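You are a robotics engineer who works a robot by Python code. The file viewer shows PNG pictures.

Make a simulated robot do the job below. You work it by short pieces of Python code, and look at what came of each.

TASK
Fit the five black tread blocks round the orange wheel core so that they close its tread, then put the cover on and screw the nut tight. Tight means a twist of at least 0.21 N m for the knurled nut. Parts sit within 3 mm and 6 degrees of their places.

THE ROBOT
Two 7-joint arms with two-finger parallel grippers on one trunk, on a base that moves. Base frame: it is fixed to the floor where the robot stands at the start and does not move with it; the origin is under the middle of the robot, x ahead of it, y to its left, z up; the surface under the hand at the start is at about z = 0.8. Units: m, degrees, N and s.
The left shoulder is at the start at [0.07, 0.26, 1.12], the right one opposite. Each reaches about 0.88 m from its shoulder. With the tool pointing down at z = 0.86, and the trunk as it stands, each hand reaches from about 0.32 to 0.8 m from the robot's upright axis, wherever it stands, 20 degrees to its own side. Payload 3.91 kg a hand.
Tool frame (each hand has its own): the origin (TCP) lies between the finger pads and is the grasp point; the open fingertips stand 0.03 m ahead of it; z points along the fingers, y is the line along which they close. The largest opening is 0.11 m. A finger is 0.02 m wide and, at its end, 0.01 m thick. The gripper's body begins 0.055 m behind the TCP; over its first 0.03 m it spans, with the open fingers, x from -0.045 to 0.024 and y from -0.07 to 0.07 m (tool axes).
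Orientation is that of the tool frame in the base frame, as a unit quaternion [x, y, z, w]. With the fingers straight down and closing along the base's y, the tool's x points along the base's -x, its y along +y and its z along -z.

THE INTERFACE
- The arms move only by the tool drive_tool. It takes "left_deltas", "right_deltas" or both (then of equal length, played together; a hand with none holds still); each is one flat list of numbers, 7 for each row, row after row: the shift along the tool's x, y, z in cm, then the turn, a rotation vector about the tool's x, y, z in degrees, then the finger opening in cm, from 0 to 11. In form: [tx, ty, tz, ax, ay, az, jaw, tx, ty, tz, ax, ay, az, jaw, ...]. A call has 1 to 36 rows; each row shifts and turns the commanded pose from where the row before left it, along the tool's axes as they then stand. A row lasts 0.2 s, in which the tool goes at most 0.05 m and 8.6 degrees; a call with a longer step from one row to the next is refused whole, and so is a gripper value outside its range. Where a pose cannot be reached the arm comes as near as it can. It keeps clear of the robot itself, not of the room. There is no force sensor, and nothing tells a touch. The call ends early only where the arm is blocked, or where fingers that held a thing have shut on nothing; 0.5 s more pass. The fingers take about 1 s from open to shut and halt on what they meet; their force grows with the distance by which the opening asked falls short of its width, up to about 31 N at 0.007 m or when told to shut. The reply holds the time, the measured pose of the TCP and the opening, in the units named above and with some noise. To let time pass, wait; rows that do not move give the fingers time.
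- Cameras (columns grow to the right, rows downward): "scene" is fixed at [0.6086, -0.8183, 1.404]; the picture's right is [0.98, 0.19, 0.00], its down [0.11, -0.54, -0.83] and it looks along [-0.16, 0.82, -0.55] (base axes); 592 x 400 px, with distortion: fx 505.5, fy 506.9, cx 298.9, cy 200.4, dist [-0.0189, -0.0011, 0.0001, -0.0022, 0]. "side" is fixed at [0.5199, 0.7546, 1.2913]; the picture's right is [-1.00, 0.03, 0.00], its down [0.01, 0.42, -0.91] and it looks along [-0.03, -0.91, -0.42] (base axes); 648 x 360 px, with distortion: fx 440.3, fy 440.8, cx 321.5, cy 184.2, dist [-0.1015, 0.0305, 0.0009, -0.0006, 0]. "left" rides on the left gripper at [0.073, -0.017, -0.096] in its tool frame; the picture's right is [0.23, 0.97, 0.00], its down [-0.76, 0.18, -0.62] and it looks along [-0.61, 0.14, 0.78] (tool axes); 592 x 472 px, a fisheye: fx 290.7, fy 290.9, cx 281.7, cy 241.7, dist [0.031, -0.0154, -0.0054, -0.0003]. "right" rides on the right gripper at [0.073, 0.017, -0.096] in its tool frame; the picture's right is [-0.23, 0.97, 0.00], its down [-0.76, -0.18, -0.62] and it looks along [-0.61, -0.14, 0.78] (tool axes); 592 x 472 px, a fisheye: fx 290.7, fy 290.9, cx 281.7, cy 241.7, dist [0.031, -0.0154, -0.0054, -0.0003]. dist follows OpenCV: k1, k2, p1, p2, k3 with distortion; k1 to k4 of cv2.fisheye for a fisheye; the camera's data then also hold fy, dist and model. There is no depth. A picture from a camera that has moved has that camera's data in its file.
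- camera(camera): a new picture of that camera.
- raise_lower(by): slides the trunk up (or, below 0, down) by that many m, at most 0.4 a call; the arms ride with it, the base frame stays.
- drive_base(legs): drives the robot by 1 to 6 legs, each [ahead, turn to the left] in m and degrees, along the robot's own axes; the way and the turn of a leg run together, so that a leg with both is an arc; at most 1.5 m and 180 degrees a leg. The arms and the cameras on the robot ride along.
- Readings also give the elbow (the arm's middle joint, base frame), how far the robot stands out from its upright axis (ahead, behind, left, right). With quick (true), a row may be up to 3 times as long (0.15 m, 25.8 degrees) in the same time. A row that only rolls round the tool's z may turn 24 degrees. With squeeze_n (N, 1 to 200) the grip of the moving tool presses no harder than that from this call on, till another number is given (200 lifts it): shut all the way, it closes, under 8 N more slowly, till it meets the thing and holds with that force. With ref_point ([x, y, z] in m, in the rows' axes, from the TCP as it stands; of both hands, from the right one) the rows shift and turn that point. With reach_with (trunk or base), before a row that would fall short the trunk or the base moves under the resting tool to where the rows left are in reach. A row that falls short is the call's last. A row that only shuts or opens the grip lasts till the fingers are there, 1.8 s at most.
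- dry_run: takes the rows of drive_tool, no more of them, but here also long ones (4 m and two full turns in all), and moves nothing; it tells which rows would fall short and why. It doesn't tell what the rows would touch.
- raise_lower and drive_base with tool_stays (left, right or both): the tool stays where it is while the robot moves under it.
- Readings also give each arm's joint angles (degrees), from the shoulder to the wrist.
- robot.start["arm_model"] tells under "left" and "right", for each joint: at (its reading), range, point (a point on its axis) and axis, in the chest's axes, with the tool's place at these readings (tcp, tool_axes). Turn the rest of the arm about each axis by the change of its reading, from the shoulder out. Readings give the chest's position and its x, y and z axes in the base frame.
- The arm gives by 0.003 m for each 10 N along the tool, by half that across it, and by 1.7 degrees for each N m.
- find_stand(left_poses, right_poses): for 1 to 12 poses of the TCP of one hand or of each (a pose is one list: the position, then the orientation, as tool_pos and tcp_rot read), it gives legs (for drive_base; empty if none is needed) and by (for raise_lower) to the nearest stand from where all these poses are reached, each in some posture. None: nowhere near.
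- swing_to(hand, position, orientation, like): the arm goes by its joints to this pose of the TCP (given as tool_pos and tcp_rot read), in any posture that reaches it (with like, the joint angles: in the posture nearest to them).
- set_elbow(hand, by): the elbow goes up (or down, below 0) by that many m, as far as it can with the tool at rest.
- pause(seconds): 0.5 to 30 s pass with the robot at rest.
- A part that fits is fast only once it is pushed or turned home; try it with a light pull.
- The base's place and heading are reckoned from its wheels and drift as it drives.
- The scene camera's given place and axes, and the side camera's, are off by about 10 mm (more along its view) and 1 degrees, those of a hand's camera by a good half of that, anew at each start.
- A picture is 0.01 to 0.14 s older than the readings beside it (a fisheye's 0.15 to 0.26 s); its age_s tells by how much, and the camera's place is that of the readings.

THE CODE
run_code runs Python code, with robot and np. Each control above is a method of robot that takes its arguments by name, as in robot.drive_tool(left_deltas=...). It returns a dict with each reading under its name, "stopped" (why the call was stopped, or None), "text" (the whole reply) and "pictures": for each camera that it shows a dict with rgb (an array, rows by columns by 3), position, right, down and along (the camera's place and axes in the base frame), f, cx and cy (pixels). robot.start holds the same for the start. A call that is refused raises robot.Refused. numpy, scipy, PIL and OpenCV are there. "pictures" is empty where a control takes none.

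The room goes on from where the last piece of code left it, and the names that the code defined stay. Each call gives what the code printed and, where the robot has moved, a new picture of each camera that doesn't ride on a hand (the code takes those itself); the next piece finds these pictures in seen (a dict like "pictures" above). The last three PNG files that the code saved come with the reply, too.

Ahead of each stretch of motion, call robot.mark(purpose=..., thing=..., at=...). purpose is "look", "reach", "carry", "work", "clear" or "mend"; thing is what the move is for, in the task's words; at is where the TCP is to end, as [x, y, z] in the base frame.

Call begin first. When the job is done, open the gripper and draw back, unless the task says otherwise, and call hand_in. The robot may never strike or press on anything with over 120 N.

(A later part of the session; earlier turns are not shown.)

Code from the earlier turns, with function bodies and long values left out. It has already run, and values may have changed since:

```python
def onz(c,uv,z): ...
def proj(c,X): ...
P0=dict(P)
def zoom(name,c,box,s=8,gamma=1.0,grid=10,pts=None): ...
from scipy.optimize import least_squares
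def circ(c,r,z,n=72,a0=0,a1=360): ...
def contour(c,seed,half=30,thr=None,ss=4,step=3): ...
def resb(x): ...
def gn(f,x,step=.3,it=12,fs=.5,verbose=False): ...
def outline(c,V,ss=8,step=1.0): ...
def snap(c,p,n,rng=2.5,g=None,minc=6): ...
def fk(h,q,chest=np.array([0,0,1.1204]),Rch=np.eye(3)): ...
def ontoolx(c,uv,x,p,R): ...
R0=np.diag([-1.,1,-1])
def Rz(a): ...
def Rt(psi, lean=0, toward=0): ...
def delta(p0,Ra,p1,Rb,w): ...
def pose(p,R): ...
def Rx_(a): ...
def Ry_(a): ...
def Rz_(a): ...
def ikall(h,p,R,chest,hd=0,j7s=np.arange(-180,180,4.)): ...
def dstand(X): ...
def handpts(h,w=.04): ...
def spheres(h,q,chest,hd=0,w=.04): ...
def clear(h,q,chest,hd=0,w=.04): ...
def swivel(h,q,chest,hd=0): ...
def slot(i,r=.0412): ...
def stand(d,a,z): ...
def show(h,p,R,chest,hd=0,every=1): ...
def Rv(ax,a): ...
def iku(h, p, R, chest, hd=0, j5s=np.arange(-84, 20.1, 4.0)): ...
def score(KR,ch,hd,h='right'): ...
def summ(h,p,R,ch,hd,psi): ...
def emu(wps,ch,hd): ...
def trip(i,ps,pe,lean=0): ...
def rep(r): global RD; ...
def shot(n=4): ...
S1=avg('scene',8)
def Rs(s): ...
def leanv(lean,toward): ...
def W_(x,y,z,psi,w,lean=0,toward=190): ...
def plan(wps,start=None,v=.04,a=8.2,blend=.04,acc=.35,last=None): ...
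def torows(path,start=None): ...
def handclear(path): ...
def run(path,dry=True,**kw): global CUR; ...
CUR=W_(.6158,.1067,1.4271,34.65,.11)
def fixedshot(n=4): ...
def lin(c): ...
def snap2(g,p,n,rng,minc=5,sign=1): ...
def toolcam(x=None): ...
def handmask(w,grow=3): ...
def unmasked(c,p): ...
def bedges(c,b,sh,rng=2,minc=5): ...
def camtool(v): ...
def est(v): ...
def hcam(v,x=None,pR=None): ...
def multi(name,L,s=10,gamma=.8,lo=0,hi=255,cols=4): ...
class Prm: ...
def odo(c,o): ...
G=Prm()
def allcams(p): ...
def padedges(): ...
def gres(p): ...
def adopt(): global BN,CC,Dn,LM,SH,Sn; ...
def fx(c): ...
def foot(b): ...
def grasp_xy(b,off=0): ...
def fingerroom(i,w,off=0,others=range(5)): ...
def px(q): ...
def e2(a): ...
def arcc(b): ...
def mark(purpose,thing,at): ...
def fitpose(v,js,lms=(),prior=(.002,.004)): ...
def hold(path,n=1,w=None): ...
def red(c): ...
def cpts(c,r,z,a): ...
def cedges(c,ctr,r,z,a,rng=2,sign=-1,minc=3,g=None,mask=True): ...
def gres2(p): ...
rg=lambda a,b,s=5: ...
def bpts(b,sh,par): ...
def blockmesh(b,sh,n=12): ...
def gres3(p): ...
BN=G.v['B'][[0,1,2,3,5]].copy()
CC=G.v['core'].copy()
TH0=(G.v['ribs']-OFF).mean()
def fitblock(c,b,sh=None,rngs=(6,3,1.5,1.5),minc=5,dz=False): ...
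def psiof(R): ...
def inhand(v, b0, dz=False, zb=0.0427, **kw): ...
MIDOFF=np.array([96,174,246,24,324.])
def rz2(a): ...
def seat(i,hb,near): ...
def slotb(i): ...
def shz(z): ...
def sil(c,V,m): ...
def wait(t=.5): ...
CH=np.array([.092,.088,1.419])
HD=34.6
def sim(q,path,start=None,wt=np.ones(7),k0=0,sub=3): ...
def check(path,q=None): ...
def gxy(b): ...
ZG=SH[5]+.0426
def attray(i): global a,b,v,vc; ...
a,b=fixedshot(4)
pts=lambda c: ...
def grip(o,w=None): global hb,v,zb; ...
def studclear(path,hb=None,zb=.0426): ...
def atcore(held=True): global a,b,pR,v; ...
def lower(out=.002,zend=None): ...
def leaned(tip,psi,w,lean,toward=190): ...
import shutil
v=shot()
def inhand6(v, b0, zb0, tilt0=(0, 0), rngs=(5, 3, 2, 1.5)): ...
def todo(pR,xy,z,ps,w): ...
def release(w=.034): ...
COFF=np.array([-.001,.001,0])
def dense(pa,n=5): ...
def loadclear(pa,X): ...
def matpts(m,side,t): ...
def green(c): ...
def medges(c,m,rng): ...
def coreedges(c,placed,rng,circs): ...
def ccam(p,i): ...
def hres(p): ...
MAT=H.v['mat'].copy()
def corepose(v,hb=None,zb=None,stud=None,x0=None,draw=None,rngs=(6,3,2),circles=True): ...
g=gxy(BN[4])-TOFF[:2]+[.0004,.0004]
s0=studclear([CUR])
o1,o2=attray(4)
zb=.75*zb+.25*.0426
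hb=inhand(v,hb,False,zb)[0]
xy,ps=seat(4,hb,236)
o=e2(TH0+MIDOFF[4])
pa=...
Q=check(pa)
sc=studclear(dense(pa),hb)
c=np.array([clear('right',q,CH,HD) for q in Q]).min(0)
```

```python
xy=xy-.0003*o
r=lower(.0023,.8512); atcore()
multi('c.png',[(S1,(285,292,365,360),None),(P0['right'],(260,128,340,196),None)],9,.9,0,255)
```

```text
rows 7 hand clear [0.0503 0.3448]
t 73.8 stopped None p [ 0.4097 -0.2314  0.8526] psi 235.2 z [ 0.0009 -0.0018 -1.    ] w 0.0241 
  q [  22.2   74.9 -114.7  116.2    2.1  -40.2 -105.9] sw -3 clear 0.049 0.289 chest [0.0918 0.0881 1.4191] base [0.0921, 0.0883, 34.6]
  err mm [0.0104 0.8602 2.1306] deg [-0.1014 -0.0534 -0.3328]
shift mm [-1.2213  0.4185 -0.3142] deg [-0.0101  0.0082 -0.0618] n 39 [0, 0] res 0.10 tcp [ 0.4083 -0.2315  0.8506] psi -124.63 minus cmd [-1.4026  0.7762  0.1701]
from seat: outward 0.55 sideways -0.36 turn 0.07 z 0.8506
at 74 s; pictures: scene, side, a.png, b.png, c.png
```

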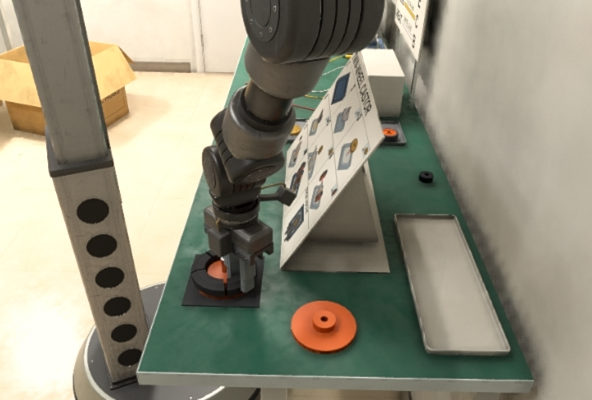

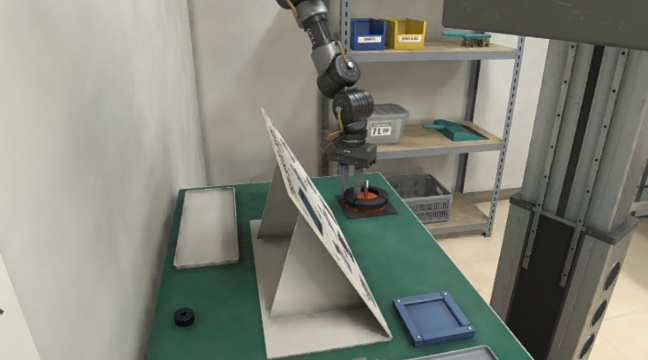

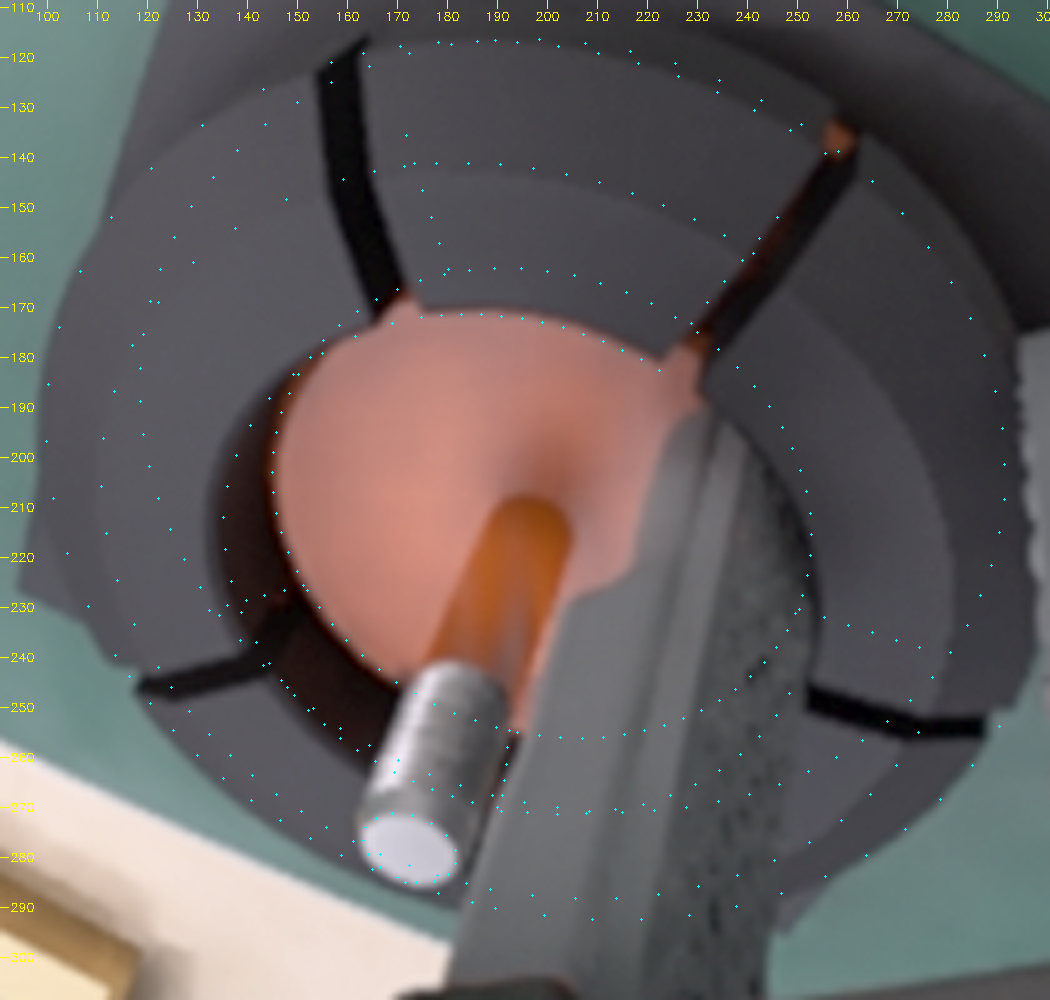

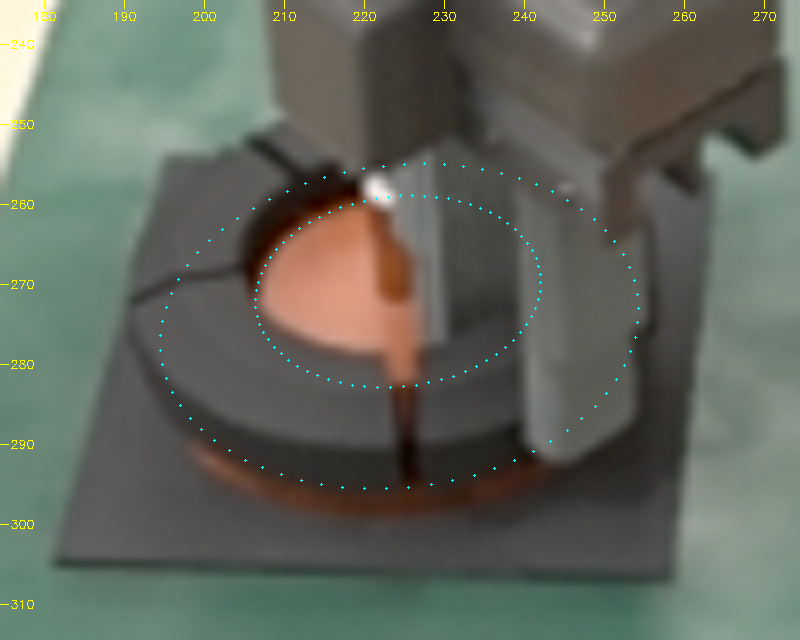

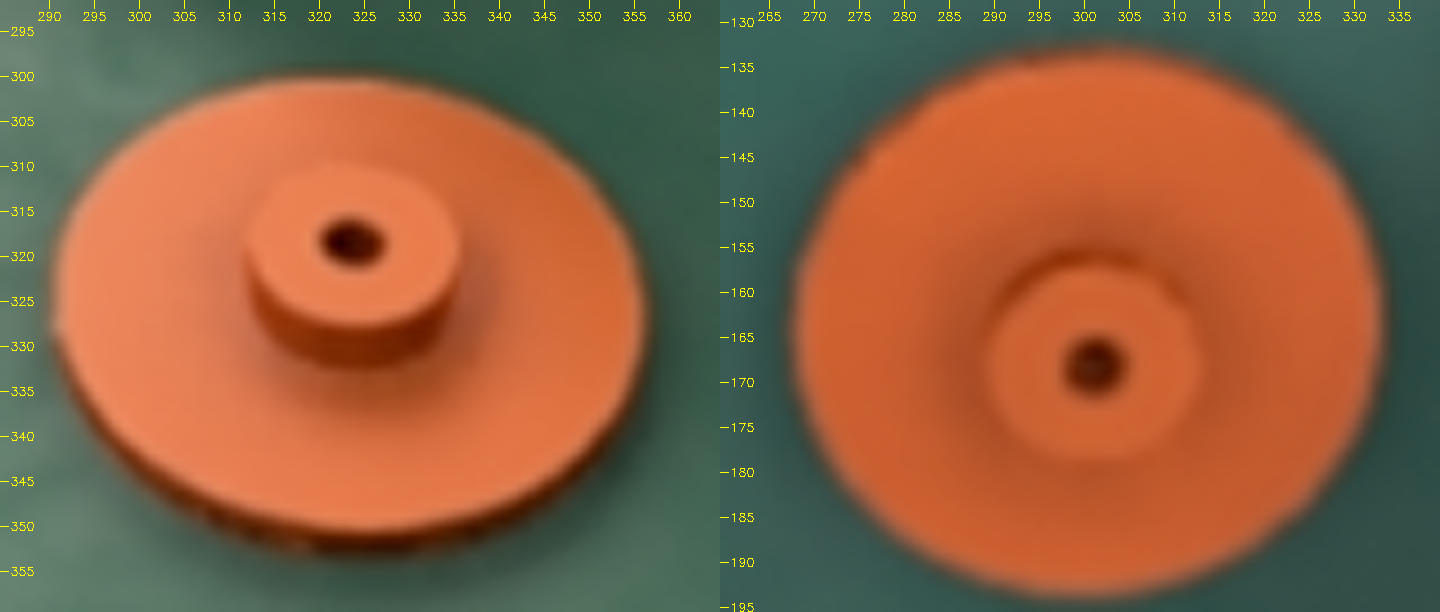

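```python
C,TP=allcams(G.v); sc_=fx(a); red(sc_)
CO_=np.array([.5531,-.2796]); CVR=np.array([[.0502,.8075],[.018,.8183]])
for rng in(2,1.5):
    E=[(sc_,0,*cedges(sc_,CO_,*CVR[0],np.arange(0,360,6),rng)),(C[0],0,*cedges(C[0],CO_,*CVR[0],np.arange(-90,90,6),rng)),(sc_,1,*cedges(sc_,CO_,*CVR[1],np.arange(200,350,10),rng)),(C[0],1,*cedges(C[0],CO_,*CVR[1],np.arange(0,360,15),rng,minc=2))]
    f=lambda x:(CO_+x[:2]*.001,CVR+x[2:].reshape(2,2)*.001)
    s=least_squares(lambda x:np.concatenate([((proj(c,cpts(f(x)[0],*f(x)[1][j],an))-q)*n).sum(1) for c,j,an,q,n in E]),np.zeros(6),loss='soft_l1',f_scale=.3); CO_,CVR=f(s.x); print(CO_,CVR)
print('hole',np.linalg.norm(np.diff(onz(sc_,[(320,318.4),(327.6,318.6)],.8185),axis=0)))
release(); PLACED=[0,1,2,3,4]
pa=plan([W_(*CUR[:2],.892,CUR[3]-2,.034),W_(CO_[0]-.005,CO_[1],.888,192,.054),W_(*CO_,.862,188,.054)],blend=.03); Q=check(pa); sc=studclear(dense(pa)); print(sc,studclear([CUR]))
c=np.array([clear('right',q,CH,HD) for q in Q]).min(0); assert c[0]>.025 and c[1]>.015 and sc>studclear([CUR])-.001
mark('reach','cover',[*CO_,.839])
r=run(hold(pa,3)); v=shot(); a,b=fixedshot(); vc=hcam(v)
zoom('a.png',v,(170,60,400,280),5,.9,10,np.vstack([proj(vc,circ(CO_,*rz)) for rz in CVR]))
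multi('b.png',[(a,(185,240,265,305),pts(a)),(b,(325,165,405,230),pts(b))],10,.6,0,255,1)
```

```text
[ 0.5534 -0.2797] [[0.0502 0.8066]
 [0.0175 0.8179]]
[ 0.5534 -0.2797] [[0.0502 0.8066]
 [0.0175 0.818 ]]
hole 0.011579823681436799
rows 1 hand clear [0.0503 0.3465]
t 74.4 stopped None p [ 0.4098 -0.2315  0.8524] psi 235.2 z [-0.0008 -0.0027 -1.    ] w 0.0342 
  q [  22.2   74.9 -114.7  116.2    2.1  -40.2 -105.9] sw -3 clear 0.049 0.289 chest [0.092 0.088 1.419] base [0.0921, 0.0883, 34.6]
  err mm [0.1104 0.7602 1.9306] deg [-0.1548  0.0481 -0.3328]
predicted: rows 9 min clear [0.0524 0.2029] at [2 8] end q [  38.   82. -112.  101.  -17.  -17.  -55.] sw [-2, 9, 19]
0.0038 0.0038
rows 12 hand clear [0.0524 0.2029]
t 76.9 stopped None p [ 0.5545 -0.2783  0.8623] psi 187.9 z [-0.0058 -0.0024 -1.    ] w 0.0551 
  q [  31.5   82.3 -103.5  100.9  -19.2  -16.8  -55.6] sw 21 clear 0.076 0.202 chest [0.0918 0.088  1.4191] base [0.0921, 0.0883, 34.6]
  err mm [1.0822 1.3697 0.3   ] deg [-0.1382  0.3348 -0.0899]
at 77 s; pictures: scene, side, a.png, b.png
```

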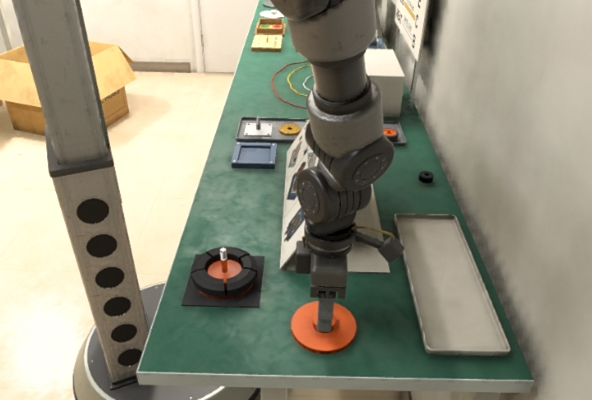

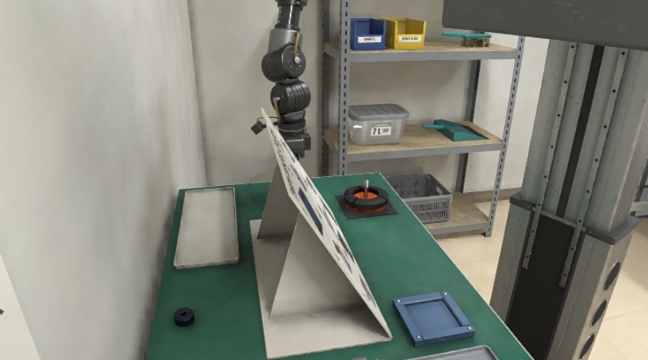

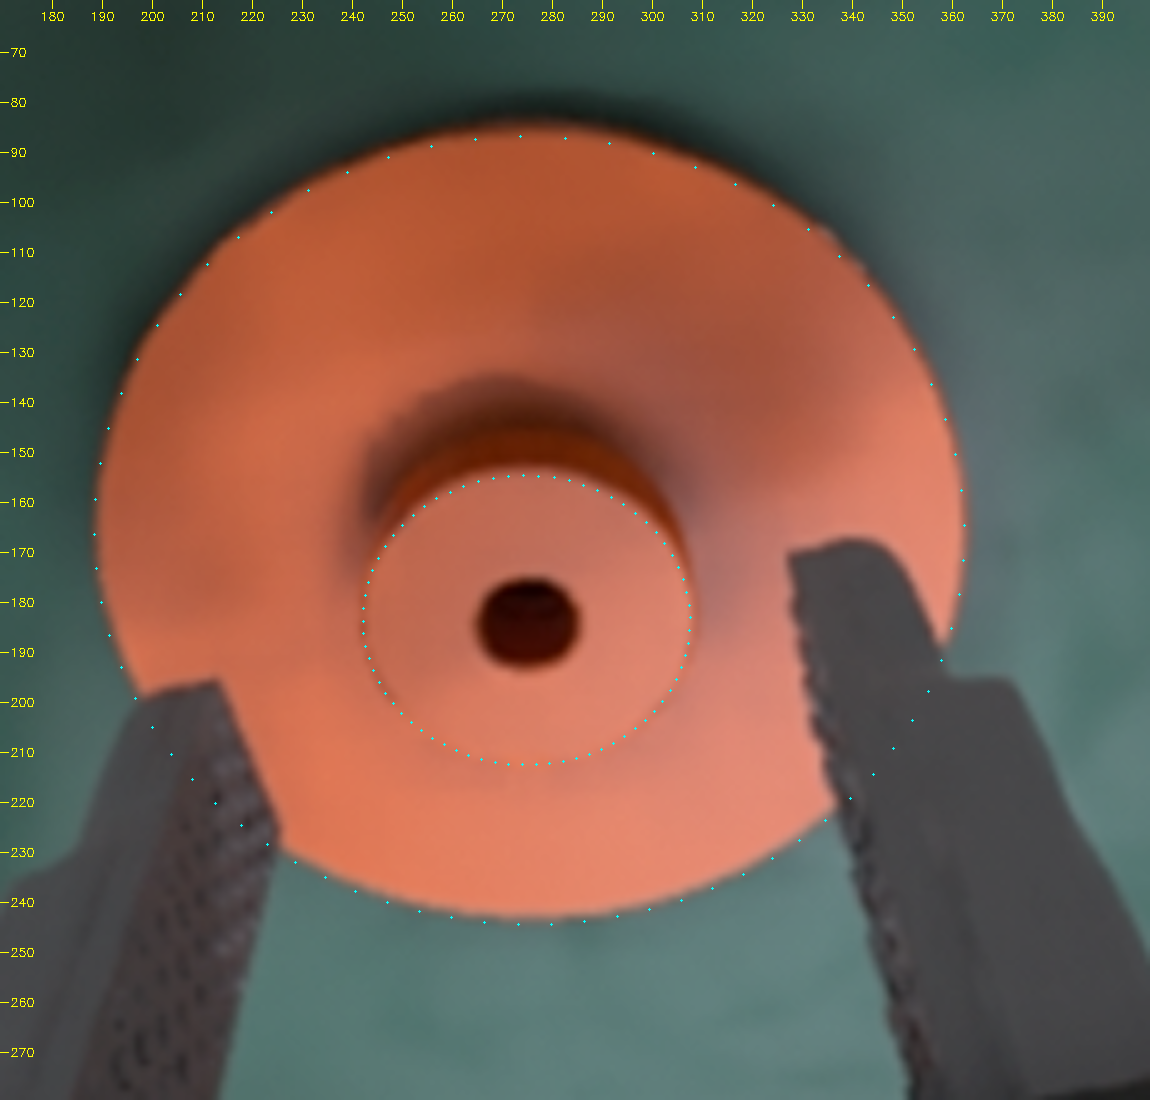

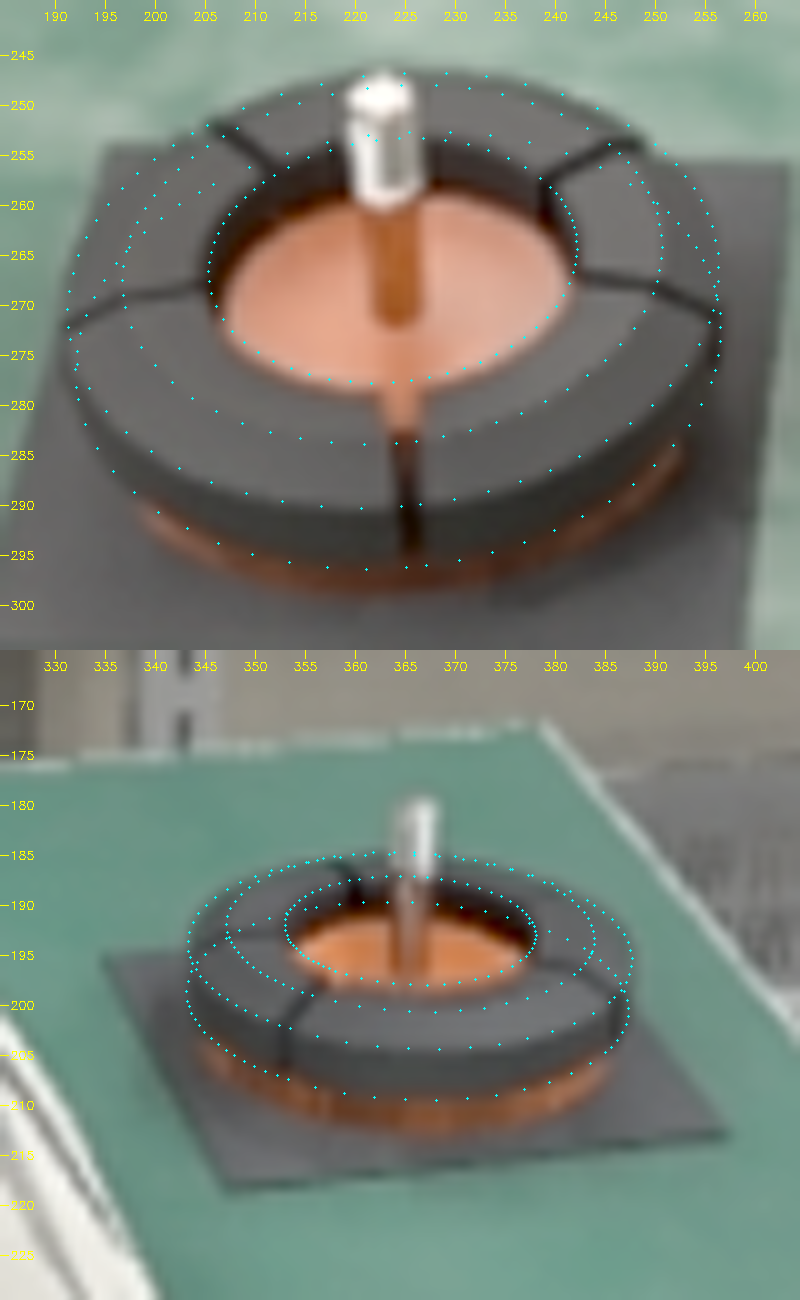

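```python
def fitcover(c,ctr,ztop,camdir,rngs=(5,2.5,1.5),zsd=.001,shape=None):
    # circles: disc (far half), boss top (near half), hole; ztop is the boss top
    x=np.zeros(7); sh0=np.array([.0502,.0178,.0055,.0114]) if shape is None else shape
    def f(x): s=sh0+x[3:]*.001; z=ztop+x[2]*.001; return ctr+x[:2]*.001,[(s[0],z-s[3]),(s[1],z),(s[2],z)]
    for rng in rngs:
        ct,R_=f(x); E=[(0,*cedges(c,ct,*R_[0],camdir+np.arange(75,286,5),rng)),(1,*cedges(c,ct,*R_[1],camdir+np.arange(-55,56,5),rng)),(2,*cedges(c,ct,*R_[2],np.arange(0,360,10),min(rng,3),sign=1))]
        s=least_squares(lambda x:np.concatenate([((proj(c,cpts(f(x)[0],*f(x)[1][j],an))-q)*n).sum(1)/.5 for j,an,q,n in E if len(an)]+[[x[2]*.001/zsd],x[3:]/([.1,.4,.5,.6] if shape is None else .02)]),x,loss='soft_l1'); x=s.x
    ct,R_=f(x); print('centre',ct,'top %.4f'%R_[1][1],'shape',sh0+x[3:]*.001,[len(e[1]) for e in E],'res %.2f'%(np.median(np.abs(s.fun))*.5)); return ct,R_[1][1],sh0+x[3:]*.001,np.vstack([proj(c,circ(ct,*rz)) for rz in R_])
red(v); vc=hcam(v,None,(CUR[:3],est(v)[1])); ct,zt,CSH,pp=fitcover(vc,CO_,.818,CUR[3]+167)
r=run(hold(plan([W_(*ct,zt-.009+.03,CUR[3],CUR[6])],v=.02),1,0.0)); v=shot(); red(v)
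def level(v): R=est(v)[1]; return hcam(v,None,(np.zeros(3),Rz(-psiof(R))@R))
hc_,hz,_,pp=fitcover(hcam(v,None,(np.zeros(3),R0)),np.zeros(2),-.021,167); fitcover(level(v),np.zeros(2),-.021,167)
zoom('a.png',v,(160,80,390,300),5,.9,10,pp)
```

```text
centre [ 0.554  -0.2804] top 0.8178 shape [0.0502 0.0178 0.0055 0.0122] [27, 23, 36] res 0.11
rows 4 hand clear [0.0755 0.2025]
t 78.9 stopped None p [ 0.5538 -0.2796  0.8396] psi 187.9 z [-0.0058 -0.0024 -1.    ] w 0.0351 
  q [  33.1   78.8 -108.2   96.6  -16.   -15.5  -55.3] sw 18 clear 0.075 0.201 chest [0.092  0.088  1.4189] base [0.0921, 0.0883, 34.6]
  err mm [-0.1671  0.8158  0.7637] deg [-0.1382  0.3348 -0.0899]
centre [-0.0006 -0.0002] top -0.0202 shape [0.0502 0.0181 0.0056 0.0128] [25, 17, 36] res 0.20
centre [-0.0004 -0.0002] top -0.0204 shape [0.0502 0.0181 0.0056 0.0125] [25, 17, 36] res 0.20
at 79 s; pictures: scene, side, a.png
```

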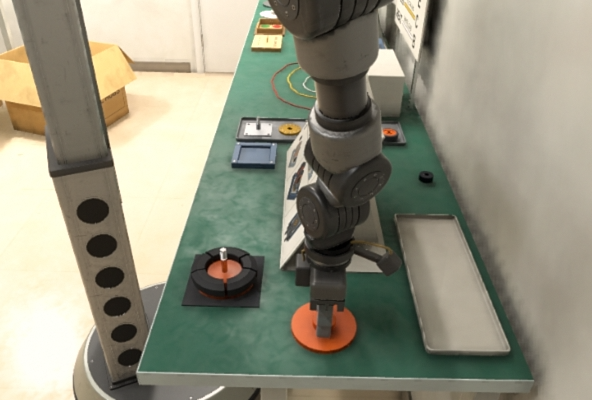

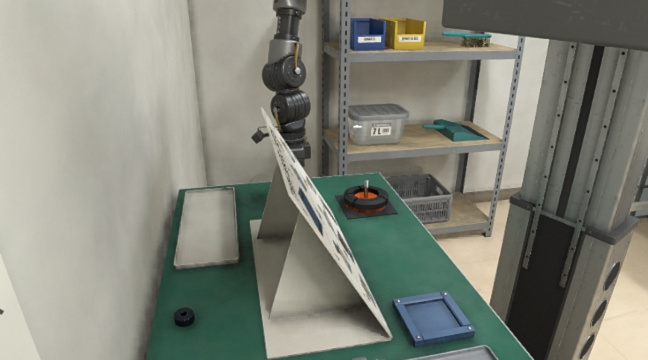

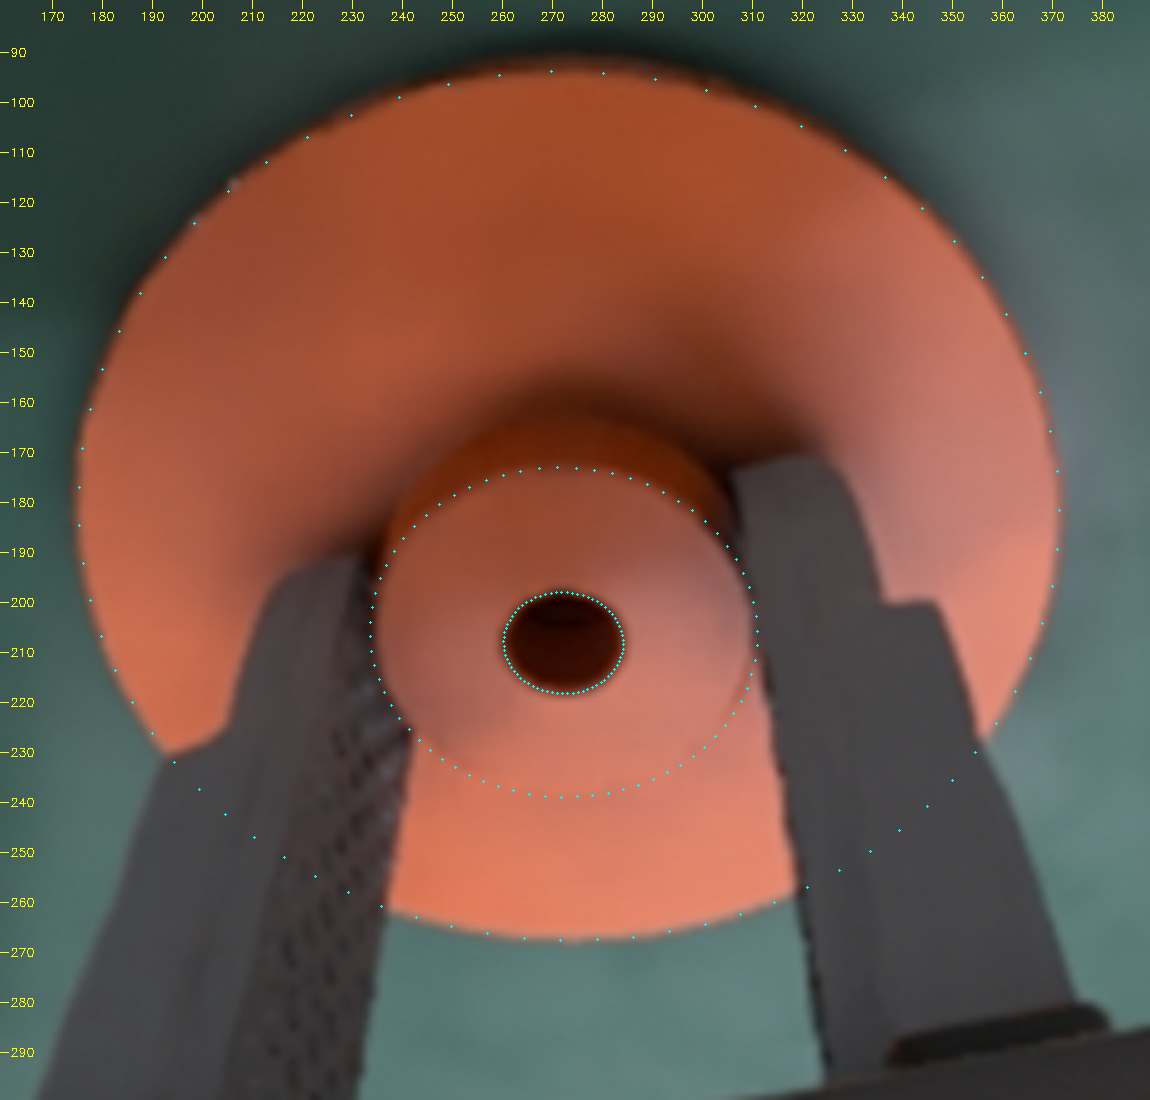

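```python
hc_=np.array([-.0005,-.0002]); ps=150; xy=CC-rz2(ps)@hc_; COFF=np.array([-.0013,.001,0]); o=np.array([1.,0])
pa=plan([W_(*CUR[:2],.895,CUR[3]-4,0),W_(.46,-.24,.922,165,0),W_(*(xy-COFF[:2]),.92,ps,0),W_(*(xy-COFF[:2]),.910,ps,0)],blend=.04); Q=check(pa)
print([(round(float(np.linalg.norm(s[:2]-CC)),3),round(s[2]-.039,3)) for s in pa])
mark('carry','cover',[*xy,.8675])
r=run(hold(pa,3)); v=shot(); red(v); a,b=fixedshot()
pR=corepose(v,circles=False); print('from place',(pR[0][:2]-xy)*1000)
h2,hz2,_,pp=fitcover(hcam(v,None,(np.zeros(3),R0)),hc_,-.0204,167)
c=hcam(v,None,pR); sd,t,q,n=medges(c,MAT,2)
zoom('a.png',v,(130,20,420,300),4,.8,10,np.vstack([pp,q]))
cp=lambda c:proj(fx(c),np.vstack([circ(CC,.0502,pR[0][2]-.0329),circ(CC,.018,pR[0][2]-.0204,24)]))
multi('b.png',[(a,(180,210,270,305),cp(a)),(b,(320,135,410,230),cp(b))],8,.7,0,255)
```

```text
predicted: rows 9 min clear [0.0622 0.2028] at [3 0] end q [  16.   79. -111.  130.    7.  -51.  -27.] sw [18, 18, 1]
[(0.194, np.float64(0.812)), (0.193, np.float64(0.837)), (0.17, np.float64(0.861)), (0.136, np.float64(0.871)), (0.102, np.float64(0.879)), (0.067, np.float64(0.882)), (0.032, np.float64(0.882)), (0.007, np.float64(0.879)), (0.001, np.float64(0.871))]
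rows 12 hand clear [0.0622 0.2028]
t 81.4 stopped None p [ 0.3763 -0.2086  0.9102] psi 149.9 z [ 0.003   0.0033 -1.    ] w 0.0351 
  q [  18.    78.8 -113.1  130.6    7.8  -51.   -27. ] sw -6 clear 0.098 0.300 chest [0.092  0.0879 1.4189] base [0.0921, 0.0883, 34.6]
  err mm [ 1.3555 -0.0811  0.2   ] deg [ 0.1916 -0.1699 -0.1285]
shift mm [-0.5637  0.3545 -0.1693] deg [ 0.0061  0.0051 -0.0319] n 54 [] res 0.09 tcp [ 0.3744 -0.2081  0.9101] psi -210.05 minus cmd [-0.5485  0.4595  0.0555]
from place [ 0.7515 -0.5405]
centre [-0.0009 -0.0002] top -0.0199 shape [0.0502 0.0183 0.0056 0.0129] [24, 17, 36] res 0.12
at 81 s; pictures: scene, side, a.png, b.png
```

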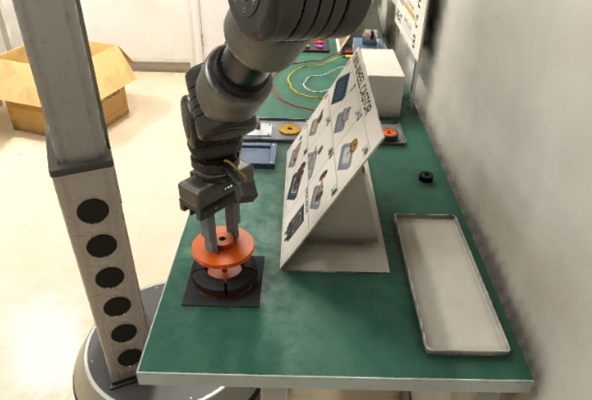

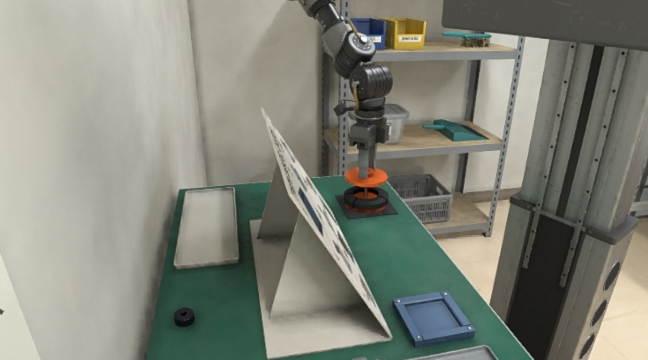

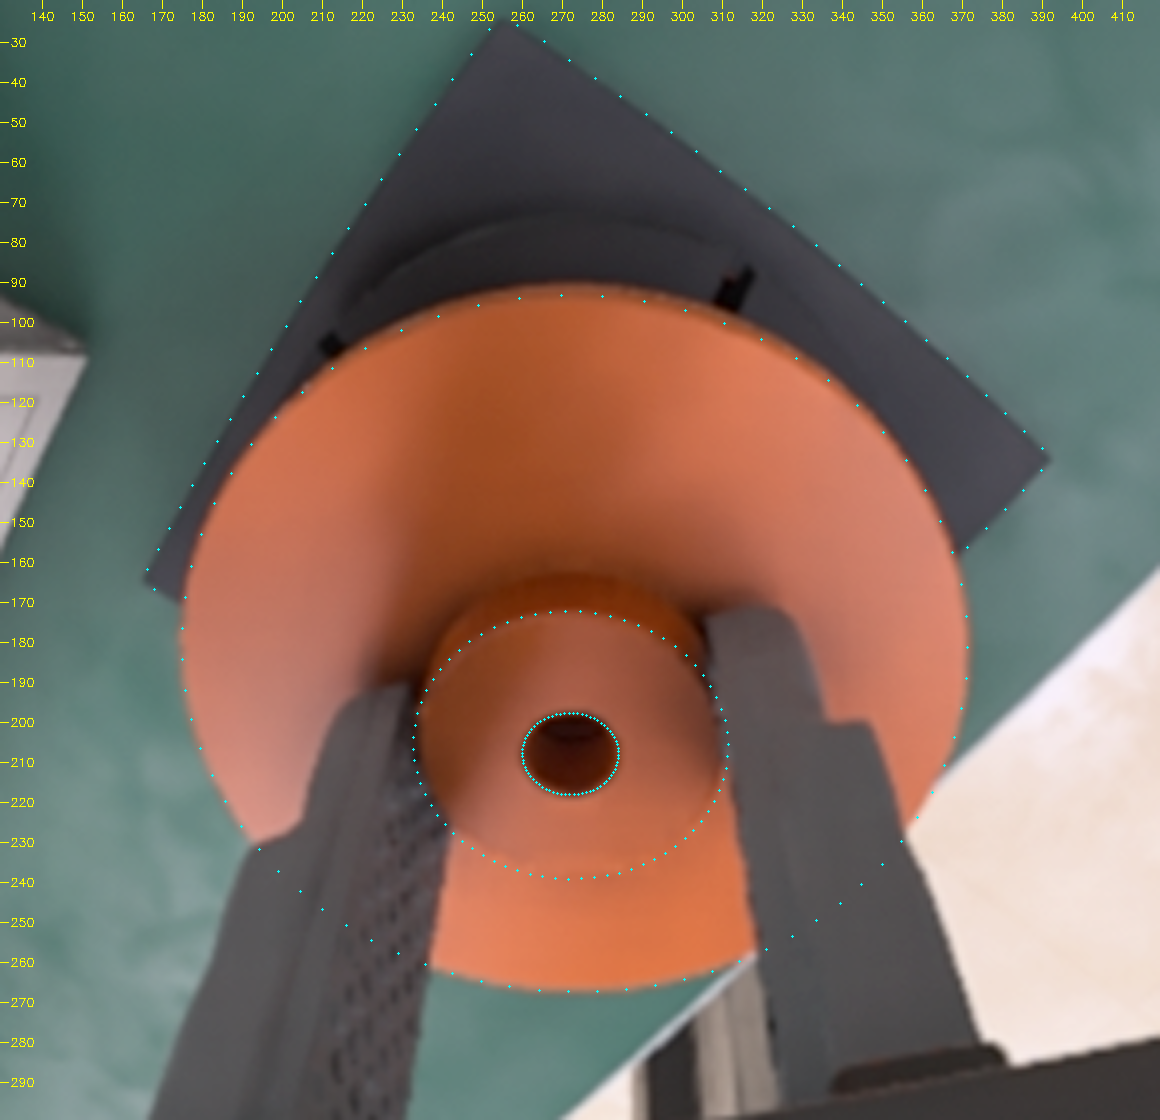

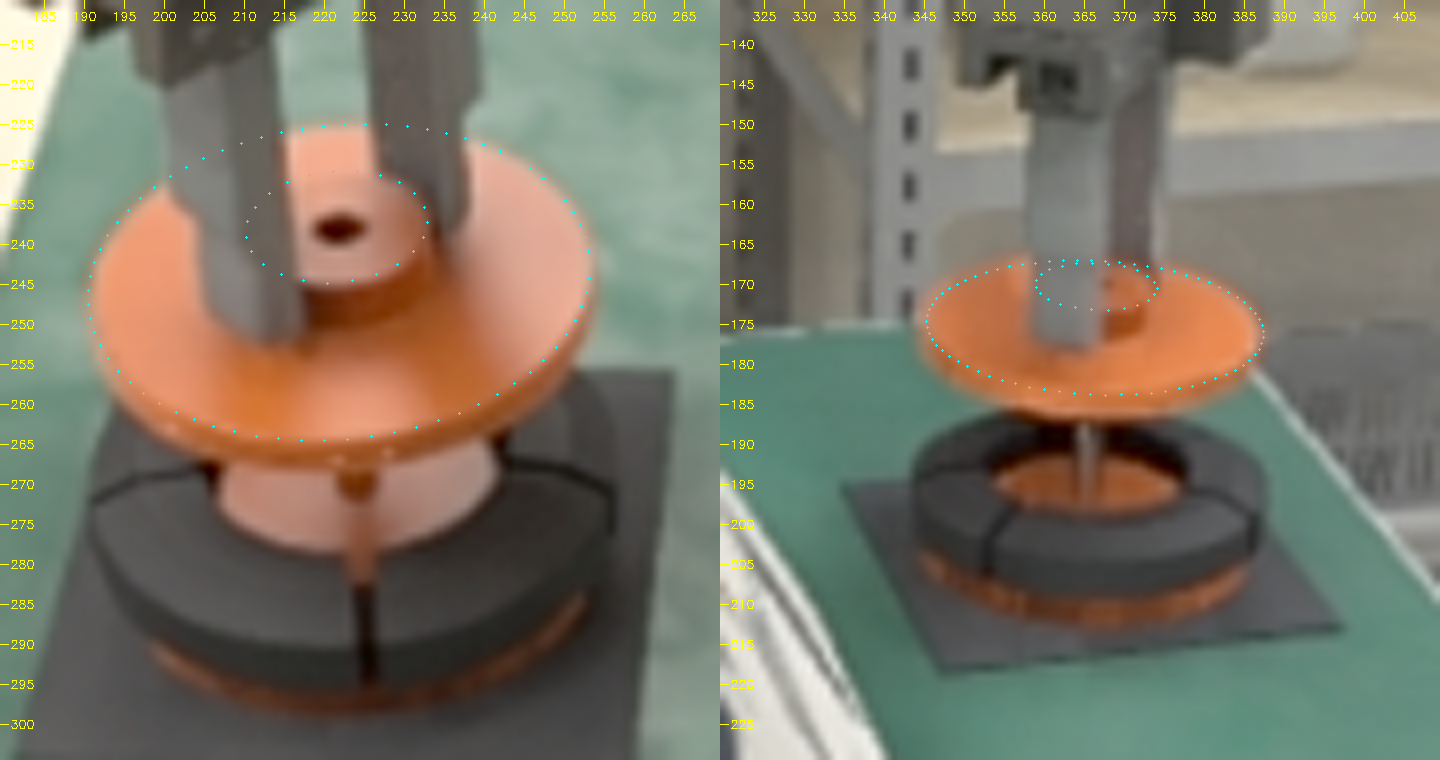

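```python
hc_=np.array([-.0007,-.0002]); xy=CC-rz2(ps)@hc_
pa=plan([todo(pR,xy,.907,ps,0),todo(pR,xy,.896,ps,0)],v=.006,blend=.001,acc=.6)
r=run(hold(pa,2))
def covercheck():
    global v,pR,a,b
    v=shot(); red(v); a,b=fixedshot(); pR=corepose(v,circles=False); print('from place',(pR[0][:2]-xy)*1000)
    h2,hz2,_,pp=fitcover(hcam(v,None,(np.zeros(3),R0)),hc_,-.0204,167); zoom('a.png',v,(130,40,420,300),4,.8,10,pp)
    multi('b.png',[(a,(180,210,270,305),cp(a)),(b,(320,135,410,230),cp(b))],8,.7,0,255)
covercheck()
```

```text
rows 6 hand clear [0.1033 0.3977]
t 82.7 stopped None p [ 0.3745 -0.2084  0.8956] psi 150.0 z [ 0.0005  0.0019 -1.    ] w 0.0351 
  q [  20.2   76.6 -116.3  128.1    8.8  -50.3  -26.2] sw -8 clear 0.091 0.295 chest [0.0921 0.0879 1.419 ] base [0.0921, 0.0883, 34.6]
  err mm [ 0.4802 -0.5216 -0.3445] deg [ 0.1107 -0.0296 -0.0647]
shift mm [-0.7016  0.3586  0.2285] deg [0.0042 0.0057 0.0071] n 55 [] res 0.10 tcp [ 0.3734 -0.2075  0.8959] psi -209.96 minus cmd [-0.6597  0.389  -0.0535]
from place [-0.1112 -0.0705]
centre [-0.0009 -0.0002] top -0.0199 shape [0.0502 0.0183 0.0056 0.0129] [25, 18, 36] res 0.11
at 83 s; pictures: scene, side, a.png, b.png
```

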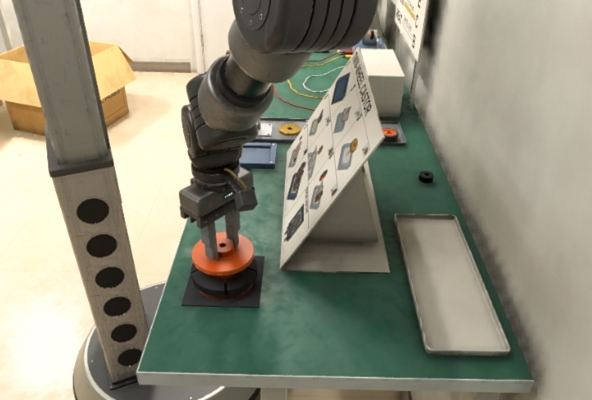

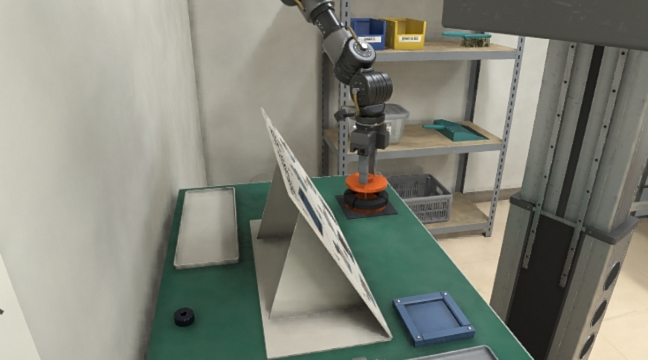

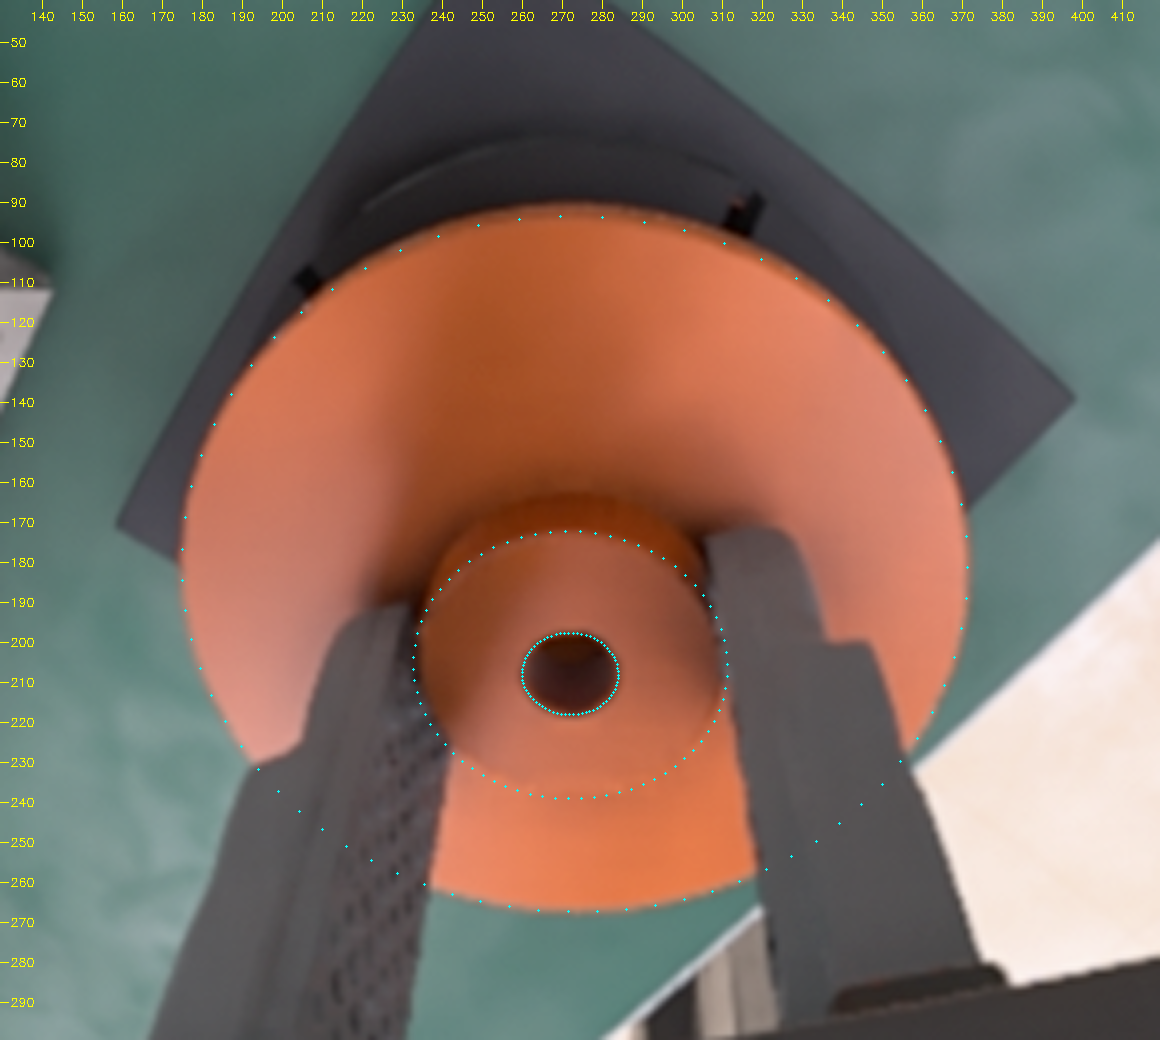

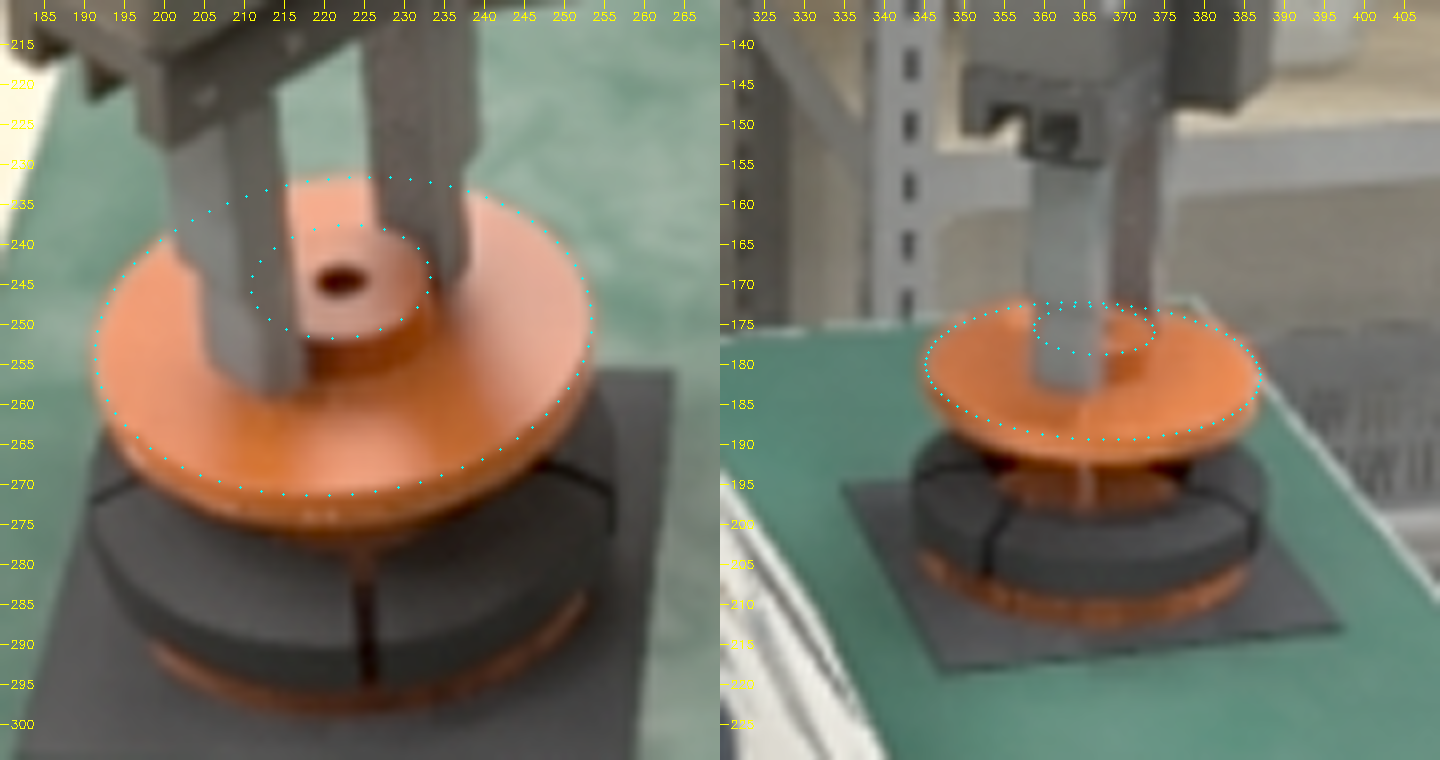

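```python
pa=plan([todo(pR,xy,.8645,ps,0)],v=.008,acc=.4)
r=run(hold(pa,2)); covercheck()
```

```text
rows 8 hand clear [0.0893 0.3978]
t 84.4 stopped None p [ 0.3734 -0.2068  0.8708] psi 149.9 z [ 0.0025  0.0014 -1.    ] w 0.0351 
  q [  19.2   73.1 -115.8  123.1    8.8  -48.9  -24.6] sw -9 clear 0.078 0.294 chest [0.0914 0.0887 1.4191] base [0.0921, 0.0883, 34.6]
  err mm [-0.731   1.0079  6.2465] deg [ 0.081  -0.1403 -0.1341]
shift mm [-1.0913  0.4589  2.1464] deg [-0.0009  0.0132 -0.006 ] n 58 [] res 0.10 tcp [ 0.3727 -0.2068  0.8696] psi -210.02 minus cmd [-1.3982  1.03    5.028 ]
from place [-0.7385  0.6409]
centre [-0.0009 -0.0003] top -0.0206 shape [0.0502 0.0182 0.0061 0.0118] [25, 18, 25] res 0.24
at 84 s; pictures: scene, side, a.png, b.png
```

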